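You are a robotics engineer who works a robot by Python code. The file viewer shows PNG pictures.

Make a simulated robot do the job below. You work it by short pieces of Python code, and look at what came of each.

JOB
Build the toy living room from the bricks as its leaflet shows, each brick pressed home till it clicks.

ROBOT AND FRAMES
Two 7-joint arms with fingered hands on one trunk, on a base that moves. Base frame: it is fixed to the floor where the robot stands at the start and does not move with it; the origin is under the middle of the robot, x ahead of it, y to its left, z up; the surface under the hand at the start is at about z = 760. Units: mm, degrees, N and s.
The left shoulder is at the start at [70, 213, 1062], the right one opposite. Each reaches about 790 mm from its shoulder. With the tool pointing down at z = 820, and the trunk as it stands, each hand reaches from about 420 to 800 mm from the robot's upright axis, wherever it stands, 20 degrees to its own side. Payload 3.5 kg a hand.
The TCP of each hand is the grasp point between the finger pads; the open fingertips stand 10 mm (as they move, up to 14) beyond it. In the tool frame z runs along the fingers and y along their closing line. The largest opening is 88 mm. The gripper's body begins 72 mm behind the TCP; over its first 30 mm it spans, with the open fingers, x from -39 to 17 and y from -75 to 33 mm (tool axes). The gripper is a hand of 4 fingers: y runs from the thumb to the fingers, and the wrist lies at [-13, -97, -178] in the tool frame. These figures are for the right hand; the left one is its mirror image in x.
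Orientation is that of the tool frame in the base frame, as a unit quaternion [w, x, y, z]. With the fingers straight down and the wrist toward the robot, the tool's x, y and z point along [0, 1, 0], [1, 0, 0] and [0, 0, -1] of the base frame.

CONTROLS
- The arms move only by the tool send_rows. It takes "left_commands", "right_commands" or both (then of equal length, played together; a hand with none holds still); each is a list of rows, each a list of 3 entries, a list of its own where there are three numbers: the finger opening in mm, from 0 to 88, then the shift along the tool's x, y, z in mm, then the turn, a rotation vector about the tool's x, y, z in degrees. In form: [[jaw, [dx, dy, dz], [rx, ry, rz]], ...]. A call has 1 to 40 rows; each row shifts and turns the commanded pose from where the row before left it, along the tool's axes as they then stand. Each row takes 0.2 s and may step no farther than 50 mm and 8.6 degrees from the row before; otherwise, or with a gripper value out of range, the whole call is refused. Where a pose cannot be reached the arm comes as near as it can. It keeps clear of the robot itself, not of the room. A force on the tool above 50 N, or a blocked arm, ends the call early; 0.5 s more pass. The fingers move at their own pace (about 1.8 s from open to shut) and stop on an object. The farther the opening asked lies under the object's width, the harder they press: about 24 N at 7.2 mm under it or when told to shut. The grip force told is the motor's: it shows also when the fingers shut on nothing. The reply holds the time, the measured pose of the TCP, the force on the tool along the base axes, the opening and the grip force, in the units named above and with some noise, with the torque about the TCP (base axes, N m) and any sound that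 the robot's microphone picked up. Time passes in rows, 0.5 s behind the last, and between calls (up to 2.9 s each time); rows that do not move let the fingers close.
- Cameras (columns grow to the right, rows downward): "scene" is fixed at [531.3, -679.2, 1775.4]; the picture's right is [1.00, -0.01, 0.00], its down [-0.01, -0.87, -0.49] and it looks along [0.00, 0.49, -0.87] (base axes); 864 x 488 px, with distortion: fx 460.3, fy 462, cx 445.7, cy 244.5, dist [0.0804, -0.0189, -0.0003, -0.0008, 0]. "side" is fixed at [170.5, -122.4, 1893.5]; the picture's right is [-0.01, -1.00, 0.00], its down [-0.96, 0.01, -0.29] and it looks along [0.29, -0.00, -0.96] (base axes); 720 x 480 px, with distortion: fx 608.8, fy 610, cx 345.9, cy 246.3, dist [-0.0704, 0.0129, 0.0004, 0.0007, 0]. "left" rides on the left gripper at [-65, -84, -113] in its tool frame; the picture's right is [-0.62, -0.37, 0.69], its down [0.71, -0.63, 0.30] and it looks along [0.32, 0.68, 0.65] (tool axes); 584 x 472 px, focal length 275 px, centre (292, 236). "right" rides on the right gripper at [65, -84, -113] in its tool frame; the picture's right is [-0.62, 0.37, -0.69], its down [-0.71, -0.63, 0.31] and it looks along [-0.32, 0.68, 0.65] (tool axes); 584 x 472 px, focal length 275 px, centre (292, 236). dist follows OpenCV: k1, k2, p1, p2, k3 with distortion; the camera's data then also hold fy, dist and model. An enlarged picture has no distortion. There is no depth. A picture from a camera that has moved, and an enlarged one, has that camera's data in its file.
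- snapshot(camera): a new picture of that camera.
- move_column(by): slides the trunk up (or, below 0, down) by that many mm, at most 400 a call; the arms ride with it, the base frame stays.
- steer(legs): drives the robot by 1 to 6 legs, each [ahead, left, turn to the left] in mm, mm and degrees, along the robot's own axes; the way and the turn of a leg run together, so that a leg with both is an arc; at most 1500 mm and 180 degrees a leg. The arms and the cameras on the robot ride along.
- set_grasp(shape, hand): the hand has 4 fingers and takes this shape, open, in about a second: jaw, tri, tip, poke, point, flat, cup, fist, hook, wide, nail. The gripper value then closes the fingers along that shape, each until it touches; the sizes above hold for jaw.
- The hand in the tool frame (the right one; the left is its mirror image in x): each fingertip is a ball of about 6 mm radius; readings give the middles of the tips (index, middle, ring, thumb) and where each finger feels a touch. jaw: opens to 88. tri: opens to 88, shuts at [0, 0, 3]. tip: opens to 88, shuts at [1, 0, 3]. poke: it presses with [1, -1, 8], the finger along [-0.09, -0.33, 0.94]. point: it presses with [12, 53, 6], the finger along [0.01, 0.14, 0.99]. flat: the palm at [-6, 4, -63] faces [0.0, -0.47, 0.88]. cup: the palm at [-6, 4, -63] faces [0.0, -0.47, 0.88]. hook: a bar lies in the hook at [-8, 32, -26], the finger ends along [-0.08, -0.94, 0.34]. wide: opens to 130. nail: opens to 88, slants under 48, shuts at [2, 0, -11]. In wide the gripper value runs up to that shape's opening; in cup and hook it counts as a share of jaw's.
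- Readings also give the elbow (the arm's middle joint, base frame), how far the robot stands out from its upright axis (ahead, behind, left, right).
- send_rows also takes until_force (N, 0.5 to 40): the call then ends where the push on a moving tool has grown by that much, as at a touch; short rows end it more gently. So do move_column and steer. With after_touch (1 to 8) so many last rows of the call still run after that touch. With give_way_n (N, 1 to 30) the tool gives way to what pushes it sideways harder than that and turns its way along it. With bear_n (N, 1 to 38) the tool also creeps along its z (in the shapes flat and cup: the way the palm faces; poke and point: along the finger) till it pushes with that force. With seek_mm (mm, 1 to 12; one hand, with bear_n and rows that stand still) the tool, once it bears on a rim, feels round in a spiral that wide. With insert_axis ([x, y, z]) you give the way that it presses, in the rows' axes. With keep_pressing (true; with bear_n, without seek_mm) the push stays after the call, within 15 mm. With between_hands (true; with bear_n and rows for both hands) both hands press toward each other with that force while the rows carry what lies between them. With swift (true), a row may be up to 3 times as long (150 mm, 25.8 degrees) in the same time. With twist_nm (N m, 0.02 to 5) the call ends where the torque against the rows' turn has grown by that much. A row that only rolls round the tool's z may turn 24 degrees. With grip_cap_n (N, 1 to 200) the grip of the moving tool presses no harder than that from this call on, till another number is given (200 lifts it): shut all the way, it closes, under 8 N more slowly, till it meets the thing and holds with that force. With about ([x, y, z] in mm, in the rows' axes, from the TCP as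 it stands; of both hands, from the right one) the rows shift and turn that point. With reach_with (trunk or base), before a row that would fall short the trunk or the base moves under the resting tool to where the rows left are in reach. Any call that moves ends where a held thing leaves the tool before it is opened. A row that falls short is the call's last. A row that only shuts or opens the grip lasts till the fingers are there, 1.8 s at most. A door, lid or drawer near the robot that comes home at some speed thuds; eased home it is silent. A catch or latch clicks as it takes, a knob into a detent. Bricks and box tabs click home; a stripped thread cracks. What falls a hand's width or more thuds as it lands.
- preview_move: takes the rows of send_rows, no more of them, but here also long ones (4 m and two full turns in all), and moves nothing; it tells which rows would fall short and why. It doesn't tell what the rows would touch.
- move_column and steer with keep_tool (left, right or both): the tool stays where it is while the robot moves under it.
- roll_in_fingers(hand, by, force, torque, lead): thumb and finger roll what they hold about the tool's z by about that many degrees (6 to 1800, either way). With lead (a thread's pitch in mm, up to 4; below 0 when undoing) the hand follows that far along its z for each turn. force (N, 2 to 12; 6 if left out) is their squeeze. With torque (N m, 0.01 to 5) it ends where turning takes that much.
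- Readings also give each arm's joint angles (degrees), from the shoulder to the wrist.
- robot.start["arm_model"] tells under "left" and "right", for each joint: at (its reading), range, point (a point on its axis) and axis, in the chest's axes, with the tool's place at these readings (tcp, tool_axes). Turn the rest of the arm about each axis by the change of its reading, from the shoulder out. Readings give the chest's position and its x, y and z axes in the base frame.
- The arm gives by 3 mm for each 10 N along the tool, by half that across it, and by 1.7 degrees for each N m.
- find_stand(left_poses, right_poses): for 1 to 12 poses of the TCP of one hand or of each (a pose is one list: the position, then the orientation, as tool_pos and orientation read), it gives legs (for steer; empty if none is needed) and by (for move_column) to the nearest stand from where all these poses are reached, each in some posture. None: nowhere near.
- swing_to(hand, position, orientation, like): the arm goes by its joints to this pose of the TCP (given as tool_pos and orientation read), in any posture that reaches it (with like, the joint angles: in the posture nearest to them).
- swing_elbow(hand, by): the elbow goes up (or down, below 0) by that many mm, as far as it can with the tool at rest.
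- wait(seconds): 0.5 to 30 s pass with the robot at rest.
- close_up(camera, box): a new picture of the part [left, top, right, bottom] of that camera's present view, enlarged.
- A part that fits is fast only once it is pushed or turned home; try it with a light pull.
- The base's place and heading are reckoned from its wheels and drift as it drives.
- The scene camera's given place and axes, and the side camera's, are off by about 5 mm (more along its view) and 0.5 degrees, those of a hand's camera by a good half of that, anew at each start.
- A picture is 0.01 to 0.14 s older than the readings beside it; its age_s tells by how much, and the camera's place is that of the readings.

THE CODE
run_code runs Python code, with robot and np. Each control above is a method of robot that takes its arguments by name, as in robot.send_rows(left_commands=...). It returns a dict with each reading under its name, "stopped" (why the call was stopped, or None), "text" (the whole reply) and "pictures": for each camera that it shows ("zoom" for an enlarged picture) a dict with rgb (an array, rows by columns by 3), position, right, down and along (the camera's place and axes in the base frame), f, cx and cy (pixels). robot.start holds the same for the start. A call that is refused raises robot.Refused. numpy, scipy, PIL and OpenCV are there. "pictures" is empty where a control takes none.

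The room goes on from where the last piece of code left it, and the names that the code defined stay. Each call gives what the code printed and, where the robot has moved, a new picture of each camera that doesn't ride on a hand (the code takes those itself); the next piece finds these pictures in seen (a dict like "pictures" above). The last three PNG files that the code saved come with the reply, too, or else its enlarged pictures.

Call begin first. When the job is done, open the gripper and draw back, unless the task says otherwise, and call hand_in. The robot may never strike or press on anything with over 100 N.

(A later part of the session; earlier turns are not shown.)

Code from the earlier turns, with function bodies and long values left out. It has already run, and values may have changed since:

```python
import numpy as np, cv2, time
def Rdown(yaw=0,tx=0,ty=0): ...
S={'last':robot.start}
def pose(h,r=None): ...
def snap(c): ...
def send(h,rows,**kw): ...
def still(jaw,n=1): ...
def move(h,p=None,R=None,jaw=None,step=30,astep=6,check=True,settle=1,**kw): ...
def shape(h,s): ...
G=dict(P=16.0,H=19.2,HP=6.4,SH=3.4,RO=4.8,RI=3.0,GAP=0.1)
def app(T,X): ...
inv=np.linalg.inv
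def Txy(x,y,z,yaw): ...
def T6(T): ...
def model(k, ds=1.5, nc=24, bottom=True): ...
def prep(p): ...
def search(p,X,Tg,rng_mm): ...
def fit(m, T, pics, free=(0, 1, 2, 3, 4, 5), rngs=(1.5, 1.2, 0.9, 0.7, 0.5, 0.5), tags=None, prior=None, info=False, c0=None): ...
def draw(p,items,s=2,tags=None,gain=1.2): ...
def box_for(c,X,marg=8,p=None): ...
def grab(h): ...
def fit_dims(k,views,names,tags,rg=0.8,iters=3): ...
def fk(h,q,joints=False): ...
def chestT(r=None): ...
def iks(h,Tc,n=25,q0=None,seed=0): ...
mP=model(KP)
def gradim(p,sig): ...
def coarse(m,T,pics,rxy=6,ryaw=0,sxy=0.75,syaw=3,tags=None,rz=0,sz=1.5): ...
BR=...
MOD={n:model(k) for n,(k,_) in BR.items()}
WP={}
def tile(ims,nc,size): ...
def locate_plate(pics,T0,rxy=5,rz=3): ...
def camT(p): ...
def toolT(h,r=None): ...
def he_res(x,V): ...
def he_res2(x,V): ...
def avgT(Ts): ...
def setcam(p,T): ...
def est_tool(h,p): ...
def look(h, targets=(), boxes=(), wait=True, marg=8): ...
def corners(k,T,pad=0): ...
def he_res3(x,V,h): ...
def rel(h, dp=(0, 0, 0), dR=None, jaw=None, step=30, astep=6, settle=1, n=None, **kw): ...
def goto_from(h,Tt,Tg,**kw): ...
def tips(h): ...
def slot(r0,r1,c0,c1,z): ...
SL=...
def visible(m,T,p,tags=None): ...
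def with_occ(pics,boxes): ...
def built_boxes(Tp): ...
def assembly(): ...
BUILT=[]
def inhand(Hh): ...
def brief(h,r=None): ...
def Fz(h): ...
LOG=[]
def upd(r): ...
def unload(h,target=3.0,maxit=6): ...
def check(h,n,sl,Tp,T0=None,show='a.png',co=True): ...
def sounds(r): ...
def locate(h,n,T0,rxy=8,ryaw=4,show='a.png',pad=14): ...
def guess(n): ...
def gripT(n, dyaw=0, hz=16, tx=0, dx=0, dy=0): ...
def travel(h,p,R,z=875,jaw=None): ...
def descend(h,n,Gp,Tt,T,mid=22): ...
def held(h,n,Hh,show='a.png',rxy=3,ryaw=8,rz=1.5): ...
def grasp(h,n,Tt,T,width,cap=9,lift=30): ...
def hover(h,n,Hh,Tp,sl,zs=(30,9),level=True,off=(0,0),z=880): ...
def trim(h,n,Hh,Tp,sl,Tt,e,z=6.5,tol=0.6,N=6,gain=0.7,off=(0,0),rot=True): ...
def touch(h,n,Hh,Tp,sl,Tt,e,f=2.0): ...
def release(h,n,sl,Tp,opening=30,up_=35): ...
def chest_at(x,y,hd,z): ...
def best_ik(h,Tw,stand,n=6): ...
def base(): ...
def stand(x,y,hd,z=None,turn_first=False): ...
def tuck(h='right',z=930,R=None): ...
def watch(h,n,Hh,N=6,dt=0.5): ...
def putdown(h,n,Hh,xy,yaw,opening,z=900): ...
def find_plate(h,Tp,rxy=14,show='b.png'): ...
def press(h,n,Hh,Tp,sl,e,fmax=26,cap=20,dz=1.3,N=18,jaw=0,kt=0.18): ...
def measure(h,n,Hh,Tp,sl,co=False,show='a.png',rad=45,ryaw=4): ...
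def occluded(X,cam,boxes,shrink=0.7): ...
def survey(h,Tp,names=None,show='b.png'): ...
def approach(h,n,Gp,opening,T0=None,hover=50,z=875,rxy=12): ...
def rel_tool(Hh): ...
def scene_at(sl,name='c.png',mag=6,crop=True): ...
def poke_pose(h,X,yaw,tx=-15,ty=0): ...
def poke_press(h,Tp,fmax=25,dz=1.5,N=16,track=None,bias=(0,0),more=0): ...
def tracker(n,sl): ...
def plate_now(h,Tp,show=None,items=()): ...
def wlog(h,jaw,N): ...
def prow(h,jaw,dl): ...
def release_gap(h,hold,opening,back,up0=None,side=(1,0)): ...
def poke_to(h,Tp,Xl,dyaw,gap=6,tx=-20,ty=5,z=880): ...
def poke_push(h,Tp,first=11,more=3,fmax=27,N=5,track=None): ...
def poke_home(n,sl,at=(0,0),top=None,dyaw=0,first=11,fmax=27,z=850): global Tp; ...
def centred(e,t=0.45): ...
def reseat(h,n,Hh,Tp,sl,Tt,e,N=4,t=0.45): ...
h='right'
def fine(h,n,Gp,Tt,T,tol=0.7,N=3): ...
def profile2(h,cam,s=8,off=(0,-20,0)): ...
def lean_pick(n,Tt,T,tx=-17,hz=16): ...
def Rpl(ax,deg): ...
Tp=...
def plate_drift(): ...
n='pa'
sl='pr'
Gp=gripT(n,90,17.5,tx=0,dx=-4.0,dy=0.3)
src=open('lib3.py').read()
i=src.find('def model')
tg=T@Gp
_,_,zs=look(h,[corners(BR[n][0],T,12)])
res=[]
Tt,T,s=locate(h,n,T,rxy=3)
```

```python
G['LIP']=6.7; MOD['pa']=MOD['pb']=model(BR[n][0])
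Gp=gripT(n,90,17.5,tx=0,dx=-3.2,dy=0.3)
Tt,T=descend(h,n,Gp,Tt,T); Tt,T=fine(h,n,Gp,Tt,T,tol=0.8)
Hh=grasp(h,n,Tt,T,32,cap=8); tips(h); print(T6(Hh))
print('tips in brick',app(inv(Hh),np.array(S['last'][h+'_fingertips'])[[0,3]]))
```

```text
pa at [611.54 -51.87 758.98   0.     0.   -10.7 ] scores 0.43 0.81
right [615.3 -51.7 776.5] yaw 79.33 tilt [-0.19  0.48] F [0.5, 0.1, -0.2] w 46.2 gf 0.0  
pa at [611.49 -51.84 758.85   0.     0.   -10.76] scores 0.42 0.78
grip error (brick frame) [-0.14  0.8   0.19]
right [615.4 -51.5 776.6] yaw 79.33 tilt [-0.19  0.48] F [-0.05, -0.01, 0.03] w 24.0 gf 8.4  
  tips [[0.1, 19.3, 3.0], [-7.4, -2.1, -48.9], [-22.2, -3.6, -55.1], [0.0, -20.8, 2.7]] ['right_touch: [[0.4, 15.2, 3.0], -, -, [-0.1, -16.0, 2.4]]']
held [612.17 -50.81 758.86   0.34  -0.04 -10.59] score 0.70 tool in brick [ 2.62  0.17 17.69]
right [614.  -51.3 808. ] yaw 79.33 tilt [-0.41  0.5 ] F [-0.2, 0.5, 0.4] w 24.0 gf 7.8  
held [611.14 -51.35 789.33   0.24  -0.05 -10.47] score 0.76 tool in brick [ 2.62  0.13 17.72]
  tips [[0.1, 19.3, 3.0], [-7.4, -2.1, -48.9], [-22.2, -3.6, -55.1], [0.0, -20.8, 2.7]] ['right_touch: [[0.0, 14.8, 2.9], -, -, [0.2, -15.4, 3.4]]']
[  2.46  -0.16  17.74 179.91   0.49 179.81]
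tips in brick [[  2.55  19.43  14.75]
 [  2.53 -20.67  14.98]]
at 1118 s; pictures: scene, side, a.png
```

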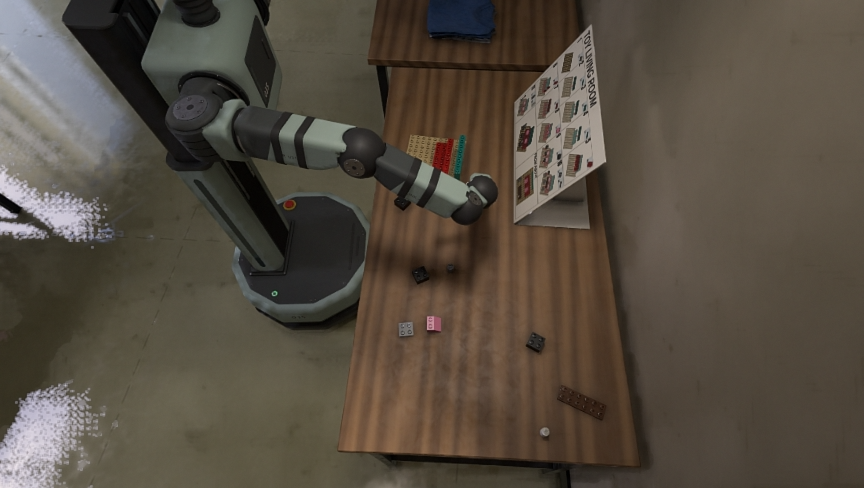

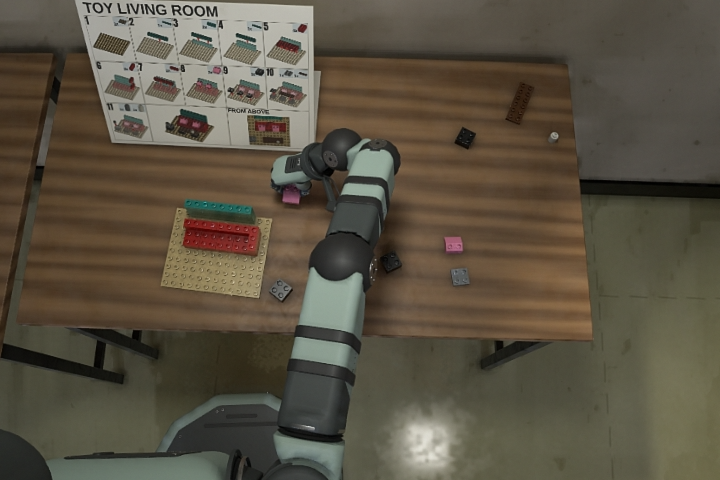

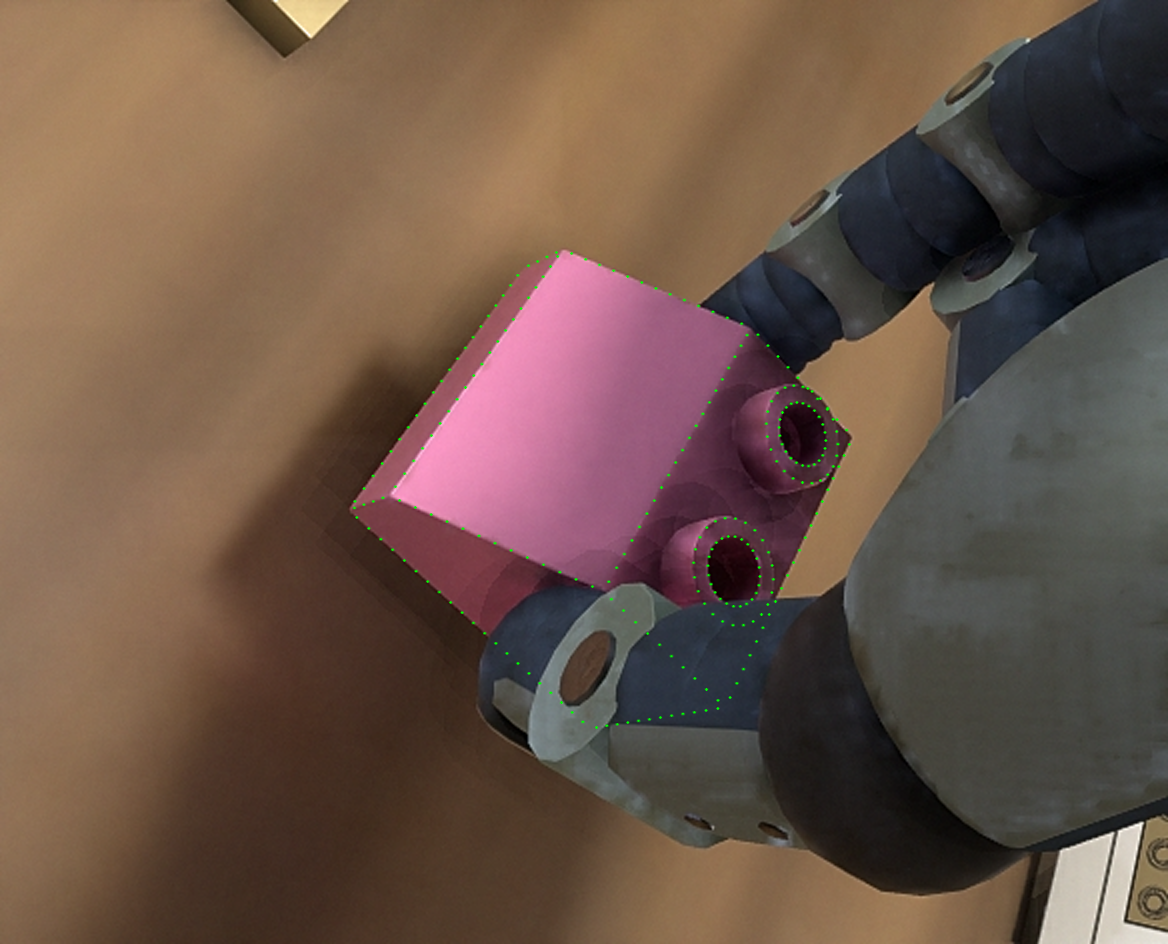

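```python
p0,R=pose(h); move(h,[p0[0],p0[1],880]); move(h,[505,50,885])
Tp=find_plate(h,Tp,rxy=8)
Tt,Hh,Tp,e=hover(h,n,Hh,Tp,sl,zs=(36,22,9),off=(-4.5,2.5),z=880); tips(h)
print('tips in plate',app(inv(Tp)@Tt,np.array(S['last'][h+'_fingertips'])[[0,3]]), S['last']['right_joint angles'])
```

```text
plate [512.43  98.92 759.26  -0.09   0.15 -10.1 ] moved [-1.83 -0.94 -0.05] 0.39 0.51
brick in slot [-5.47  0.25 35.17 -0.12  0.21 -0.07] scores 0.76 0.64 plate [512.41  99.13 759.12 -10.08]
right [521.5  66.7 824.7] yaw 79.67 tilt [-0.06  0.58] F [0.1, 0.5, 1.2] w 23.7 gf 7.8  
brick in slot [-5.53  1.2  21.61 -0.05  0.06 -0.11] scores 0.76 0.65 plate [513.54  99.28 759.55 -10.09]
right [522.7  69.  812.3] yaw 79.67 tilt [-0.06  0.58] F [0.8, -0.8, 0.1] w 23.7 gf 7.3  
brick in slot [-3.68  2.9   8.73 -0.1   0.05 -0.13] scores 0.74 0.63 plate [513.09  99.64 760.39 -10.11]
  tips [[0.1, 19.3, 3.0], [-7.4, -2.1, -48.9], [-22.2, -3.6, -55.1], [0.0, -21.3, 3.1]] ['right_touch: [[-0.7, 15.2, 2.8], -, -, [0.2, -15.8, 3.7]]']
tips in plate [[ 14.89  -9.81  49.  ]
 [ 14.81 -50.41  48.9 ]] [118.1, -10.0, -13.3, 88.8, -54.0, -11.4, -56.1]
at 1128 s; pictures: scene, side, b.png, a.png
```

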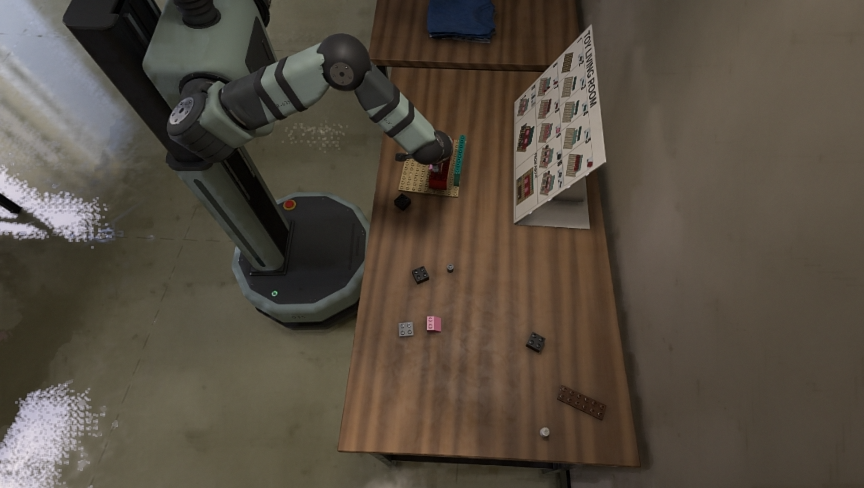

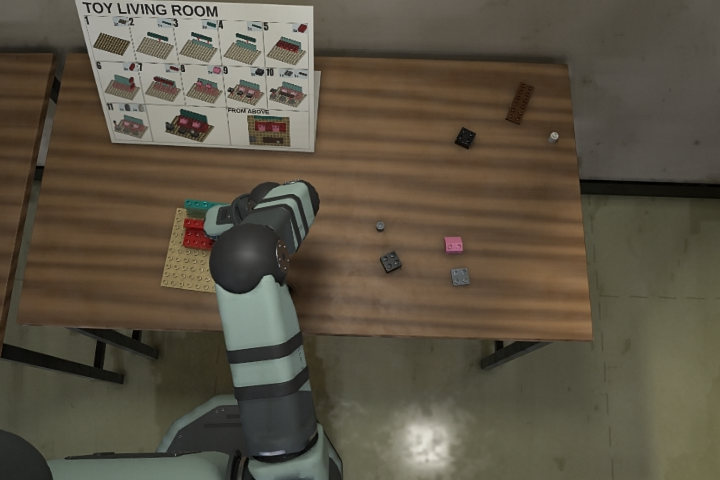

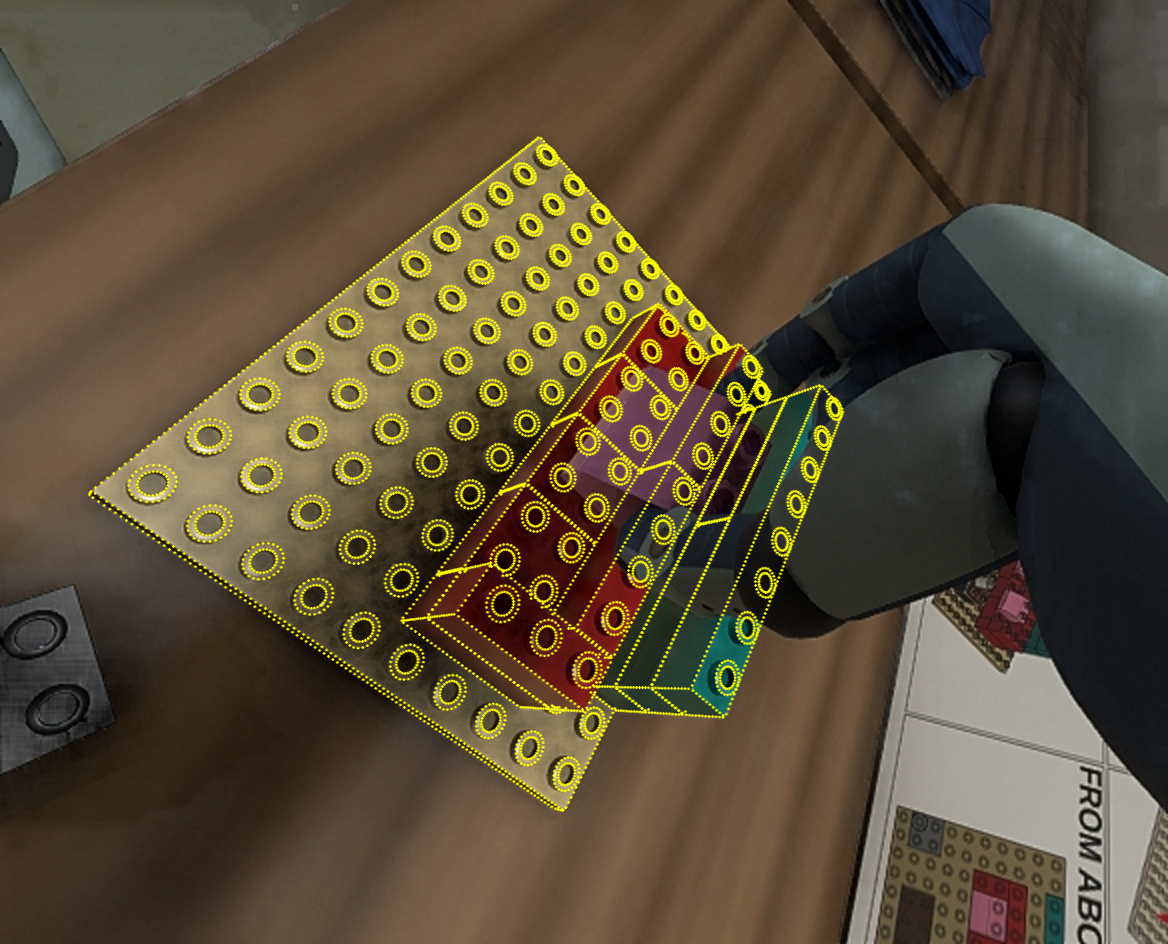

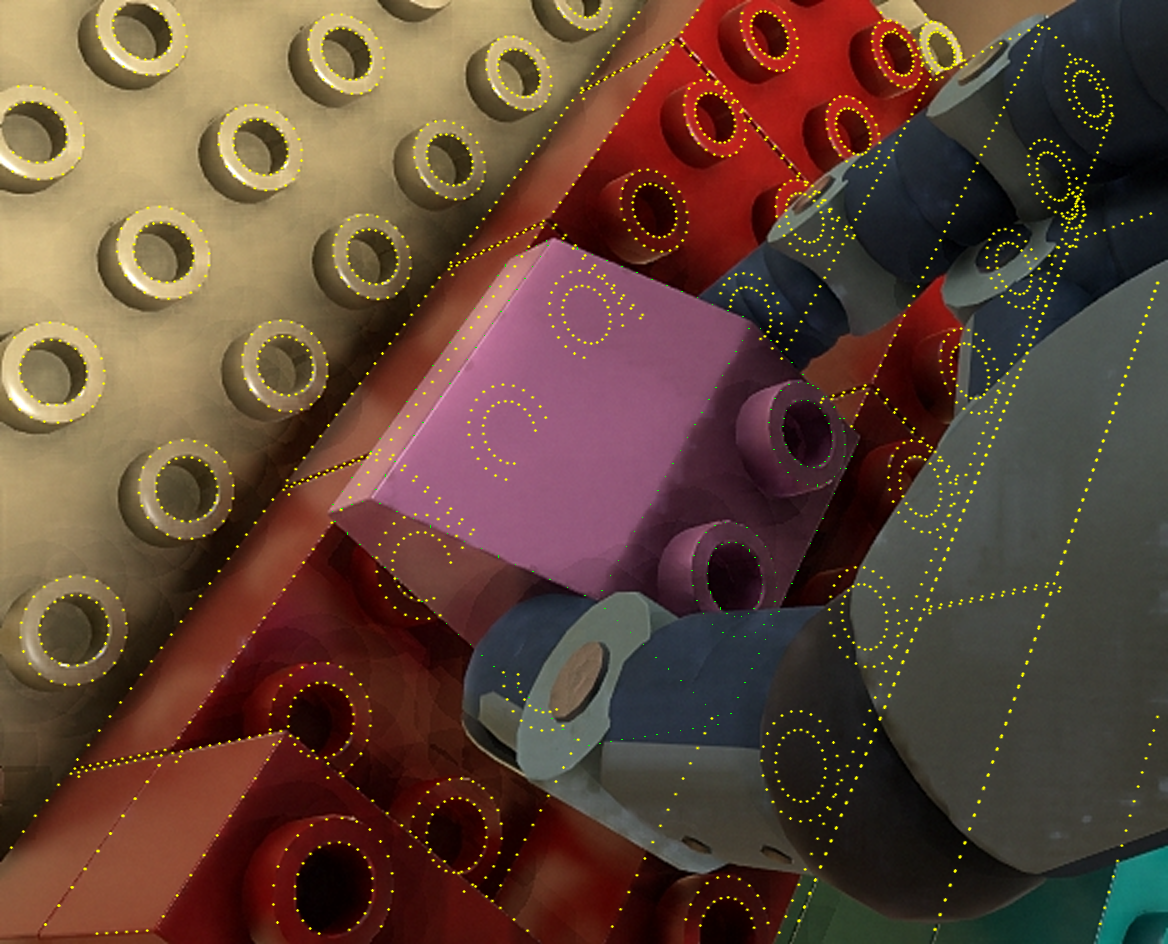

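```python
Tt,Hh,Tp,e=trim(h,n,Hh,Tp,sl,Tt,e,z=6.5,off=(-0.3,0),tol=0.5,gain=0.6,N=7); brief(h); tips(h)
Tt,Hh,Tp,e=touch(h,n,Hh,Tp,sl,Tt,e); tips(h)
Tt,Hh,Tp,e=reseat(h,n,Hh,Tp,sl,Tt,e); tips(h); print(centred(e))
if centred(e):
    Tt,Hh,Tp,e,ok=press(h,n,Hh,Tp,sl,e,fmax=12,cap=13,dz=1.3,N=11); print(ok); tips(h)
    print('tips in plate',app(inv(Tp)@Tt,np.array(S['last'][h+'_fingertips'])[[0,3]]))
```

```text
brick in slot [-2.49  1.9   8.07 -0.11 -0.   -0.14] scores 0.74 0.64 plate [513.71  99.33 759.24 -10.11]
brick in slot [-0.69  0.39  7.17 -0.12  0.14 -0.12] scores 0.74 0.63 plate [514.13  98.66 759.15 -10.13]
right [525.9  65.1 809.6] yaw 79.67 tilt [-0.06  0.58] F [0.06, 0.14, 0.05] w 23.7 gf 7.6  
  tips [[0.1, 19.3, 3.0], [-7.4, -2.1, -48.9], [-22.2, -3.6, -55.1], [0.0, -21.3, 3.1]] ['right_touch: [[-0.5, 15.0, 2.8], -, -, [0.1, -16.4, 3.4]]']
right [525.3  65.4 807.7] yaw 79.67 tilt [-0.06  0.58] F [0.8, -0.1, -0.3] w 23.7 gf 7.9 STOP: stopped in row 12 (right hand): the force on the tool changed by as much as was asked; the 
brick in slot [-0.42  0.91  3.94 -0.31  0.21  0.01] scores 0.74 0.63 plate [512.8   99.14 759.8  -10.02]
  tips [[0.1, 19.3, 3.0], [-7.4, -2.1, -48.9], [-22.2, -3.6, -55.1], [0.0, -21.3, 3.1]] ['right_touch: [[0.6, 14.7, 2.9], -, -, [-0.4, -15.4, 2.9]]']
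right [526.8  64.  805.7] yaw 79.67 tilt [-0.06  0.58] F [-0.1, 0.7, 0.6] w 23.7 gf 8.4 STOP: stopped in row 10 (right hand): the force on the tool changed by as much as was asked; the 
brick in slot [ 0.07  0.18  3.35 -1.21  0.24  0.02] scores 0.74 0.63 plate [513.96  98.17 759.67 -10.11]
  tips [[0.1, 19.3, 3.0], [-7.4, -2.1, -48.9], [-22.2, -3.6, -55.1], [-1.6, -19.1, 2.7]] ['right_touch: [[-0.6, 16.7, 2.6], -, -, [-1.3, -16.5, 1.5]]']
True
right [526.7  64.1 805.2] yaw 79.67 tilt [-0.06  0.58] F [-0.14, 0.07, 1.15] w 26.0 gf 9.8  
brick in slot [ 0.08  0.18  3.31 -1.14  0.41 -0.  ] scores 0.74 0.64 plate [513.92  98.14 759.65 -10.11]
right [526.3  64.8 803.9] yaw 79.67 tilt [-0.06  0.58] F [0.13, -0.05, 3.52] w 26.0 gf 10.3  
brick in slot [ 0.08  0.17  3.1  -1.05  0.72 -0.01] scores 0.74 0.63 plate [512.59  98.7  758.63 -10.08]
right [526.4  64.8 803.4] yaw 79.67 tilt [-0.07  0.47] F [0.18, 0.06, 5.1] w 26.1 gf 10.1  
brick in slot [ 0.07  0.18  2.93 -1.11  1.28  0.01] scores 0.74 0.63 plate [513.23  98.61 759.14 -10.1 ]
right [525.3  64.8 803.7] yaw 79.44 tilt [-0.08  0.35] F [1.26, -0.03, 7.27] w 27.6 gf 10.5  
brick in slot [ 0.08  0.21  2.61 -0.48  1.41  0.12] scores 0.74 0.63 plate [512.55  98.8  759.22 -10.19]
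right [524.9  64.8 803.6] yaw 79.67 tilt [-0.07  0.47] F [0.49, -0.68, 8.16] w 26.8 gf 13.0  
brick in slot [ 0.07  0.18  2.6  -0.5   1.47  0.04] scores 0.74 0.62 plate [512.43  98.8  759.21 -10.11]
right [526.7  64.6 802.8] yaw 79.67 tilt [-0.07  0.47] F [0.56, -0.44, 8.79] w 26.9 gf 12.7  
brick in slot [ 0.03  0.17  1.7  -0.65  1.8   0.  ] scores 0.74 0.62 plate [513.34  98.65 759.42 -10.09]
right [525.4  64.5 801.1] yaw 79.67 tilt [-0.07  0.47] F [-0.87, -0.84, 8.49] w 26.9 gf 12.8  
brick in slot [ 0.1   0.27  0.45 -0.62  1.6   0.04] scores 0.75 0.62 plate [512.16  98.25 759.17 -10.07]
right [525.2  64.5 800.7] yaw 79.67 tilt [-0.07  0.47] F [0.15, -1.08, 9.06] w 26.9 gf 12.9  
brick in slot [ 0.11  0.29  0.14 -0.35  1.5   0.02] scores 0.74 0.62 plate [512.09  98.22 759.16 -10.06]
  ** t=1149.5 ['heard: click']
right [525.4  65.2 800.5] yaw 79.67 tilt [-0.19  0.48] F [-0.79, -1.43, 11.71] w 26.9 gf 13.4  ['heard: click']
brick in slot [ 0.14  0.29 -0.25 -0.27  0.12  0.  ] scores 0.75 0.62 plate [512.67  98.65 759.56 -10.15]
True
  tips [[-0.1, 18.0, 3.0], [-7.4, -2.1, -48.9], [-22.2, -3.6, -55.1], [-0.4, -20.4, 2.3]] ['right_touch: [[0.2, 15.1, 3.2], -, -, [0.1, -16.3, 1.5]]']
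tips in plate [[ 19.04 -13.61  37.62]
 [ 19.23 -52.01  38.22]]
at 1150 s; pictures: scene, side, a.png
```

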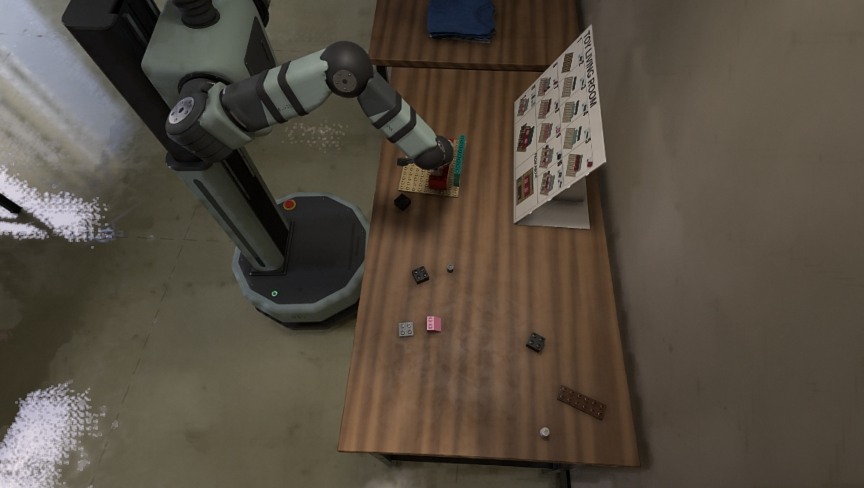

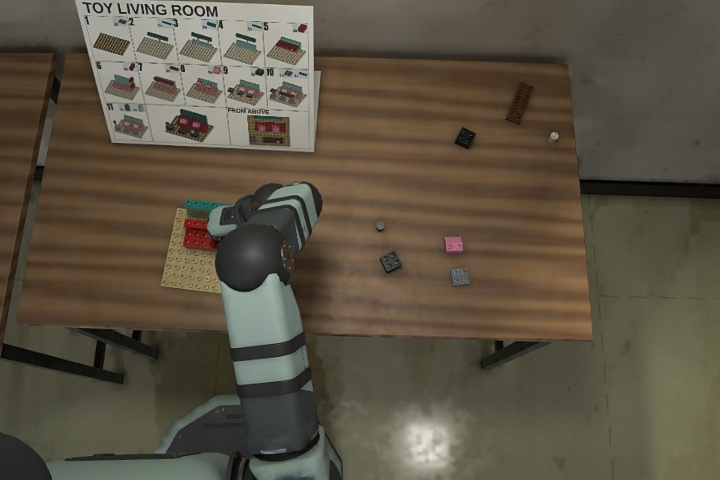

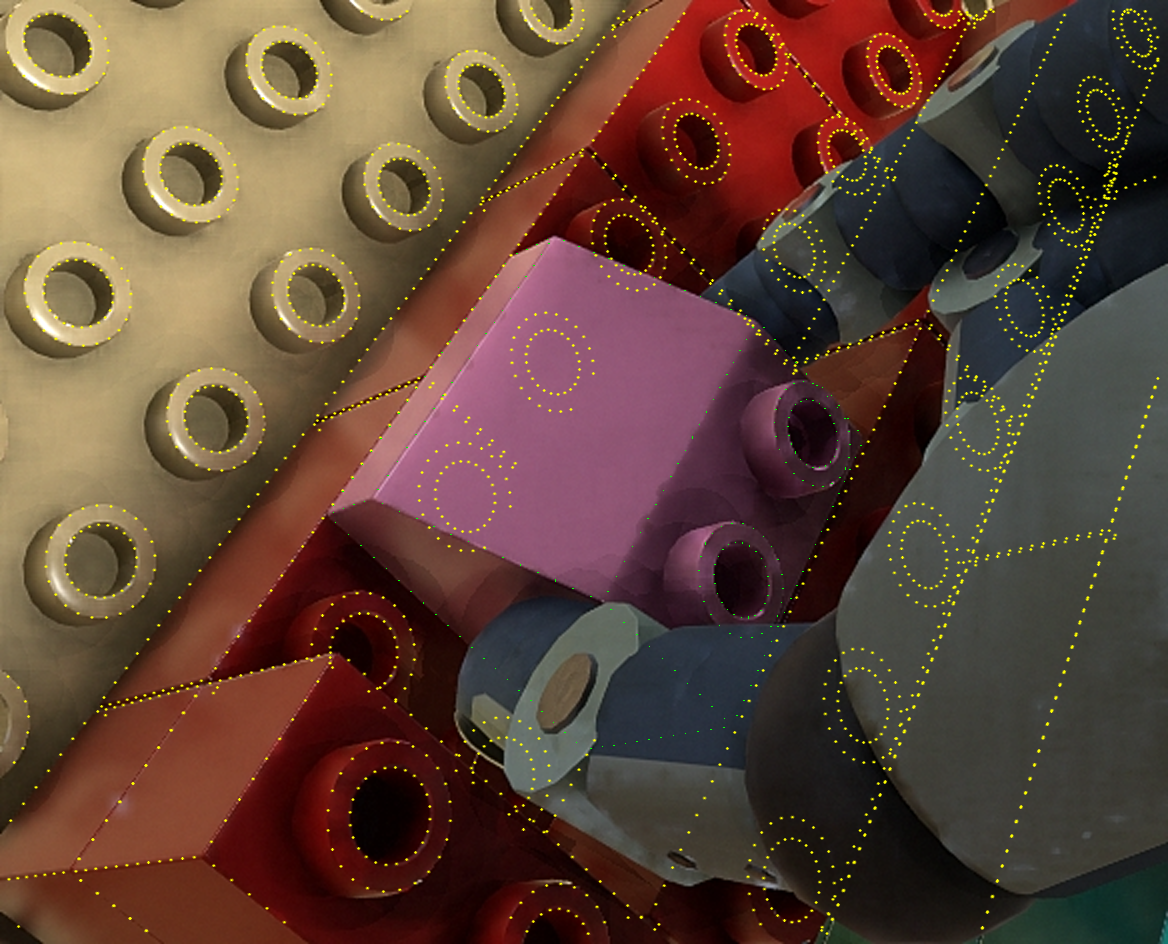

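```python
release_gap(h,0,34,0.7,side=(0,-1))
Tt,T,Tp,e=check(h,n,sl,Tp); BUILT.append((n,sl)); print(LOG[-2:])
n='pb'; sl='pl'
Gp=gripT(n,90,17.5,tx=0,dx=-3.2,dy=0.3); OFF=np.array([-6.,-27.]); tg=guess(n)@Gp; print(T6(tg))
for st in [(22,143,-25,1100),(22,143,-35,1100),(22,50,-35,1100),(22,143,-45,1100),(22,50,-25,1140)]:
    o=best_ik(h,tg,st); print(st,None if o is None else (round(o[0]),o[1],o[2]))
```

```text
right [525.3  65.1 800.1] yaw 79.56 tilt [0.05 0.57] F [0.08, 0.54, 0.16] w 33.1 gf 0.2  
  tips [[-0.7, 21.9, 3.4], [-7.4, -2.1, -48.9], [-22.2, -3.6, -55.1], [-0.4, -24.2, 2.0]] ['right_touch: [-, -, -, [0.3, -30.7, -3.0]]']
right [527.   71.5 847.4] yaw 79.56 tilt [0.05 0.57] F [0.4, -0.4, 0.3] w 34.6 gf 0.0  
  tips [[-0.2, 22.2, 2.8], [-8.5, -4.7, -39.9], [-21.2, -5.6, -47.3], [-0.4, -24.2, 2.0]] []
brick in slot [ 0.14  0.15 -0.26 -0.26  0.09 -0.09] scores 0.88 0.67 plate [512.58  97.06 759.12 -10.27]
[(1088.0, ['heard: click']), (1149.5, ['heard: click'])]
[ 504.38 -362.22  776.8   180.      0.      0.27]
(22, 143, -25, 1100) (17, array([ 90.89,  -6.1 ,  17.51,  32.4 ,  58.76, -23.9 ,  26.63]), array([ 360.25, -172.13,  -21.95]))
(22, 143, -35, 1100) (3, array([ 81.12, -20.39, -31.38,  16.25,  15.78, -57.24,  67.48]), array([ 342.14, -123.48,  -66.86]))
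(22, 50, -35, 1100) None
(22, 143, -45, 1100) None
(22, 50, -25, 1140) (12, array([ 84.96, -11.3 ,  37.58,  30.45,  71.9 ,  -6.22,  24.72]), array([ 350.22, -137.06,  -46.92]))
at 1155 s; pictures: scene, side, a.png
```

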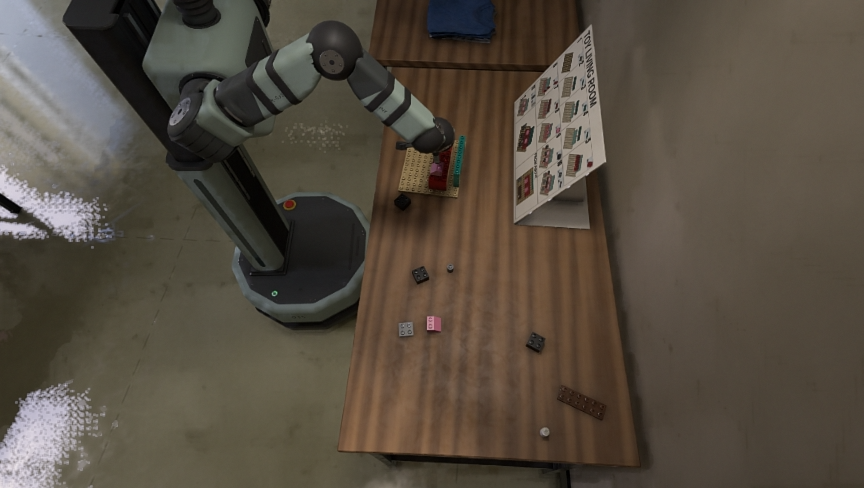

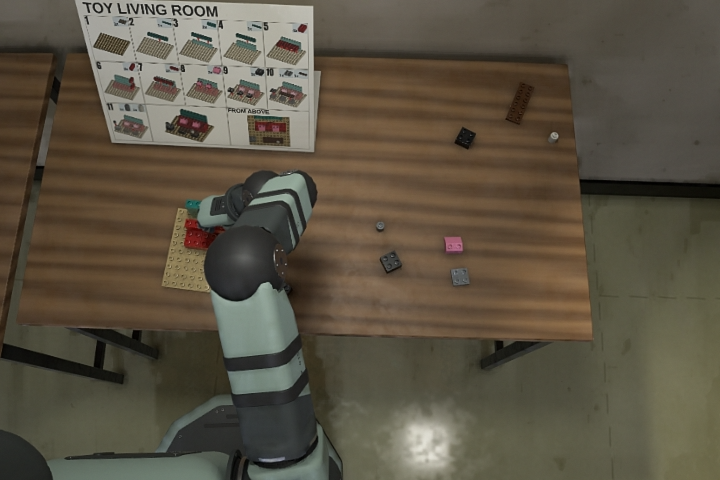

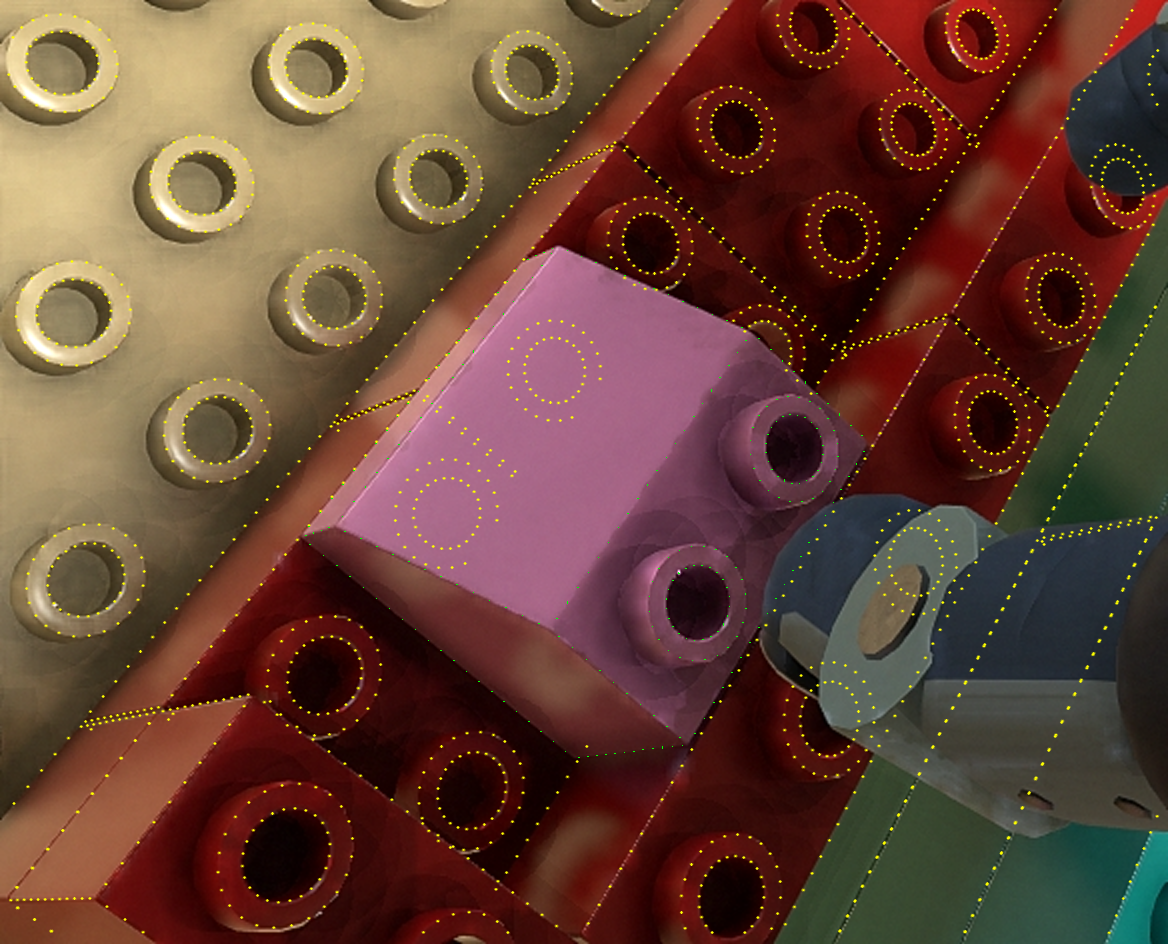

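```python
res=[]
for y in(120,50,-20,-100):
    for hd in(-10,-20,-30,-40):
        for z in(1060,):
            st=(40,y,hd,z); o=best_ik(h,tg,st,n=5)
            if o is not None: res.append((round(o[0]),st,o[1].round(),o[2].round()))
for r_ in sorted(res,key=lambda a:-a[0])[:8]: print(r_)
print(S['last']['right_joint angles'],S['last']['left_tool_pos'],S['last']['left_elbow'])
print([j['range'] for j in robot.start['arm_model']['right']['joints']] if 'joints' in robot.start['arm_model']['right'] else robot.start['arm_model']['right'].keys())
```

```text
(33, (40, 120, -10, 1060), array([117.,  14.,  11.,  82.,  51., -12.,  48.]), array([ 337., -278.,  105.]))
(26, (40, 120, -20, 1060), array([110.,   3.,  19.,  67.,  56., -16.,  41.]), array([ 354., -218.,   74.]))
(25, (40, 50, -10, 1060), array([119.,   2.,   9.,  90.,  48., -16.,  62.]), array([ 339., -219.,  120.]))
(20, (40, 50, -20, 1060), array([111.,  -3.,  24.,  73.,  61., -16.,  49.]), array([ 350., -185.,   84.]))
(12, (40, 120, -40, 1060), array([ 76., -11., 131.,  18.,  41.,  77., -61.]), array([ 349., -133.,  -49.]))
(12, (40, -20, -10, 1060), array([113.,   7.,  34.,  88.,  72.,  -9.,  60.]), array([ 347., -234.,   96.]))
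(11, (40, 120, -30, 1060), array([101., -12.,  19.,  45.,  59., -24.,  31.]), array([ 354., -144.,   28.]))
(8, (40, 50, -40, 1060), array([ 64., -11., 139.,  42.,  39.,  97., -60.]), array([ 334., -136., -104.]))
[123.0, -10.1, -12.7, 89.5, -55.0, -14.6, -53.4] [450.8, 515.2, 1059.1] [134.8, 633.1, 1189.2]
dict_keys(['at', 'range', 'point', 'axis', 'slides', 'tcp', 'tool_axes'])
at 1155 s; pictures: none, as the robot has not moved
```

```python
for st in [(22,143,-0.8,1103),(35,143,-8,1103),(35,143,-8,1070)]:
    o=best_ik(h,tg,st); print(st,None if o is None else (round(o[0]),o[1],o[2]))
p0,R=pose(h); move(h,[p0[0],p0[1],900]); move(h,[520,-100,915],Rdown(0,0),jaw=46)
stand(35,143,-8,1080)
move(h,[520,-300,890],Rdown(-60,0)); print(S['last']['right_joint angles'])
Tt,T=approach(h,n,Gp,46,z=880,rxy=14); brief(h)
```

```text
(22, 143, -0.8, 1103) (39, array([112.58,  24.69,   2.34,  80.51,  45.  ,  -7.91,  49.43]), array([ 326.22, -334.28,   77.64]))
(35, 143, -8, 1103) (34, array([110.42,  10.98,  -2.69,  78.54,  37.06, -13.97,  55.38]), array([ 348.45, -269.64,   75.07]))
(35, 143, -8, 1070) (34, array([115.78,  11.35,  -2.43,  81.48,  38.76, -15.29,  53.26]), array([ 339.93, -271.34,  100.9 ]))
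base [ 36.7 141.   -8.5] None
chest [36.5, 144.1, 1081.7] None
[135.6, -7.6, -21.0, 102.6, 5.8, -9.1, 44.0]
pb at [ 501.3  -358.64  758.97    0.      0.    177.9 ] scores 0.37 0.72
offset from survey [-12.28 -23.74] joints [121.0, -1.4, -20.6, 87.7, 18.1, -22.3, 64.5]
right [ 505.6 -360.7  826.5] yaw -89.54 tilt [0.11 0.  ] F [0.08, 0.03, 0.24] w 44.6 gf 0.1
at 1167 s; pictures: scene, side, a.png
```

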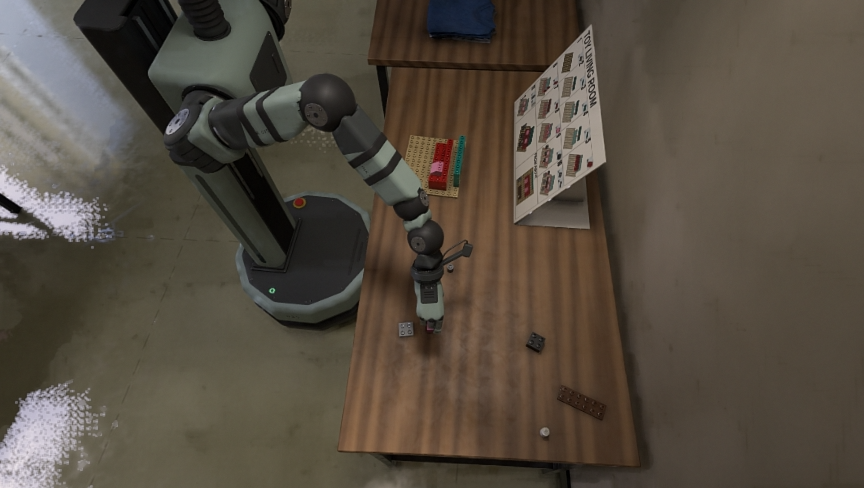

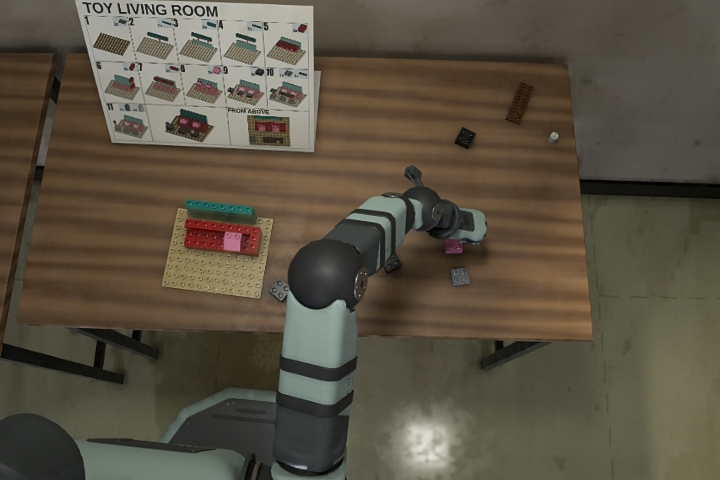

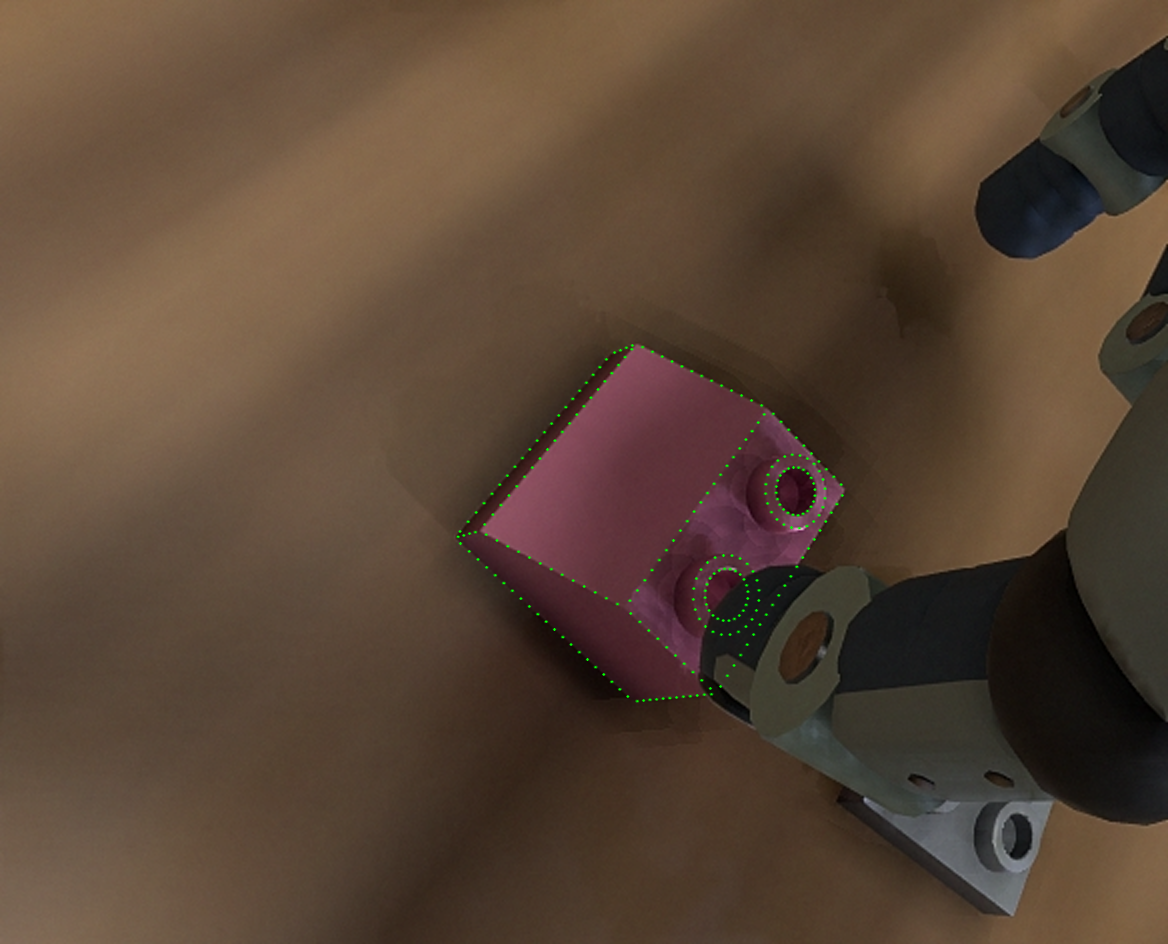

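```python
Gp=gripT(n,90,17.8,tx=0,dx=-2.6,dy=0.3)
Tt,T=descend(h,n,Gp,Tt,T); Tt,T=fine(h,n,Gp,Tt,T,tol=0.8)
Hh=grasp(h,n,Tt,T,32,cap=8); tips(h); print(T6(Hh))
tb=app(inv(Hh),np.array(S['last'][h+'_fingertips'])[[0,3]]); print('tips in brick',tb)
assert tb[:,2].min()>12
p0,R=pose(h); move(h,[p0[0],p0[1],885]); move(h,[520,-250,890],Rdown(-45,0)); move(h,[520,-150,890],Rdown(10,0))
stand(22,185,0,1100)
move(h,[515,-20,895],Rdown(60,0)); move(h,[505,80,890],Rdown(79,0)); print(S['last']['right_joint angles'])
Hh=held(h,n,Hh)
Tp=find_plate(h,Tp,rxy=12)
```

```text
pb at [ 500.93 -359.15  759.15    0.      0.    177.87] scores 0.39 0.77
right [ 499.1 -358.8  778.2] yaw -92.18 tilt [-0.12 -0.11] F [-0.2, -0.6, 1.4] w 44.6 gf 0.1  
pb at [ 501.57 -358.74  759.11    0.      0.    177.81] scores 0.39 0.75
grip error (brick frame) [-0.18  0.23  0.16]
right [ 499.  -358.8  778.3] yaw -92.18 tilt [-0.12 -0.11] F [-0.01, 0.03, 0.03] w 28.2 gf 7.6  
  tips [[0.1, 18.4, 2.5], [-7.5, -2.1, -48.8], [-20.7, -4.5, -54.9], [-0.5, -20.6, 2.5]] ['right_touch: [[0.3, 15.9, 2.4], -, -, [0.2, -15.2, 1.7]]']
held [ 501.85 -359.61  759.49    1.22    0.28  178.3 ] score 0.68 tool in brick [ 2.54 -0.08 17.7 ]
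right [ 496.3 -357.3  806. ] yaw -92.18 tilt [-0.12 -0.11] F [1.4, 0.4, -0.1] w 28.2 gf 7.8  
held [ 500.06 -359.    788.49    0.37    0.95  176.44] score 0.64 tool in brick [ 2.99 -0.52 17.64]
  tips [[0.1, 18.4, 2.5], [-7.5, -2.1, -48.8], [-20.5, -2.3, -54.6], [0.4, -19.4, 1.4]] ['right_touch: [[0.0, 16.7, 3.3], -, -, [0.7, -16.2, 1.7]]']
[   3.3     0.71   17.57 -179.67   -1.05 -178.56]
tips in brick [[  2.47  17.85  15.02]
 [  3.1  -19.93  16.35]]
base [ 19.  186.4   0.3] None
chest [22.9, 188.0, 1098.3] None
[133.4, -2.6, -12.2, 100.4, -51.6, -19.7, -60.5]
held [503.48  81.24 871.91  -0.42   0.95 -11.09] score 0.70 tool in brick [ 2.58 -0.81 17.77]
plate [513.01  96.72 759.22  -0.04   0.13 -10.22] moved [ 0.43 -0.34  0.05] 0.40 0.56
at 1190 s; pictures: scene, side, a.png, b.png
```

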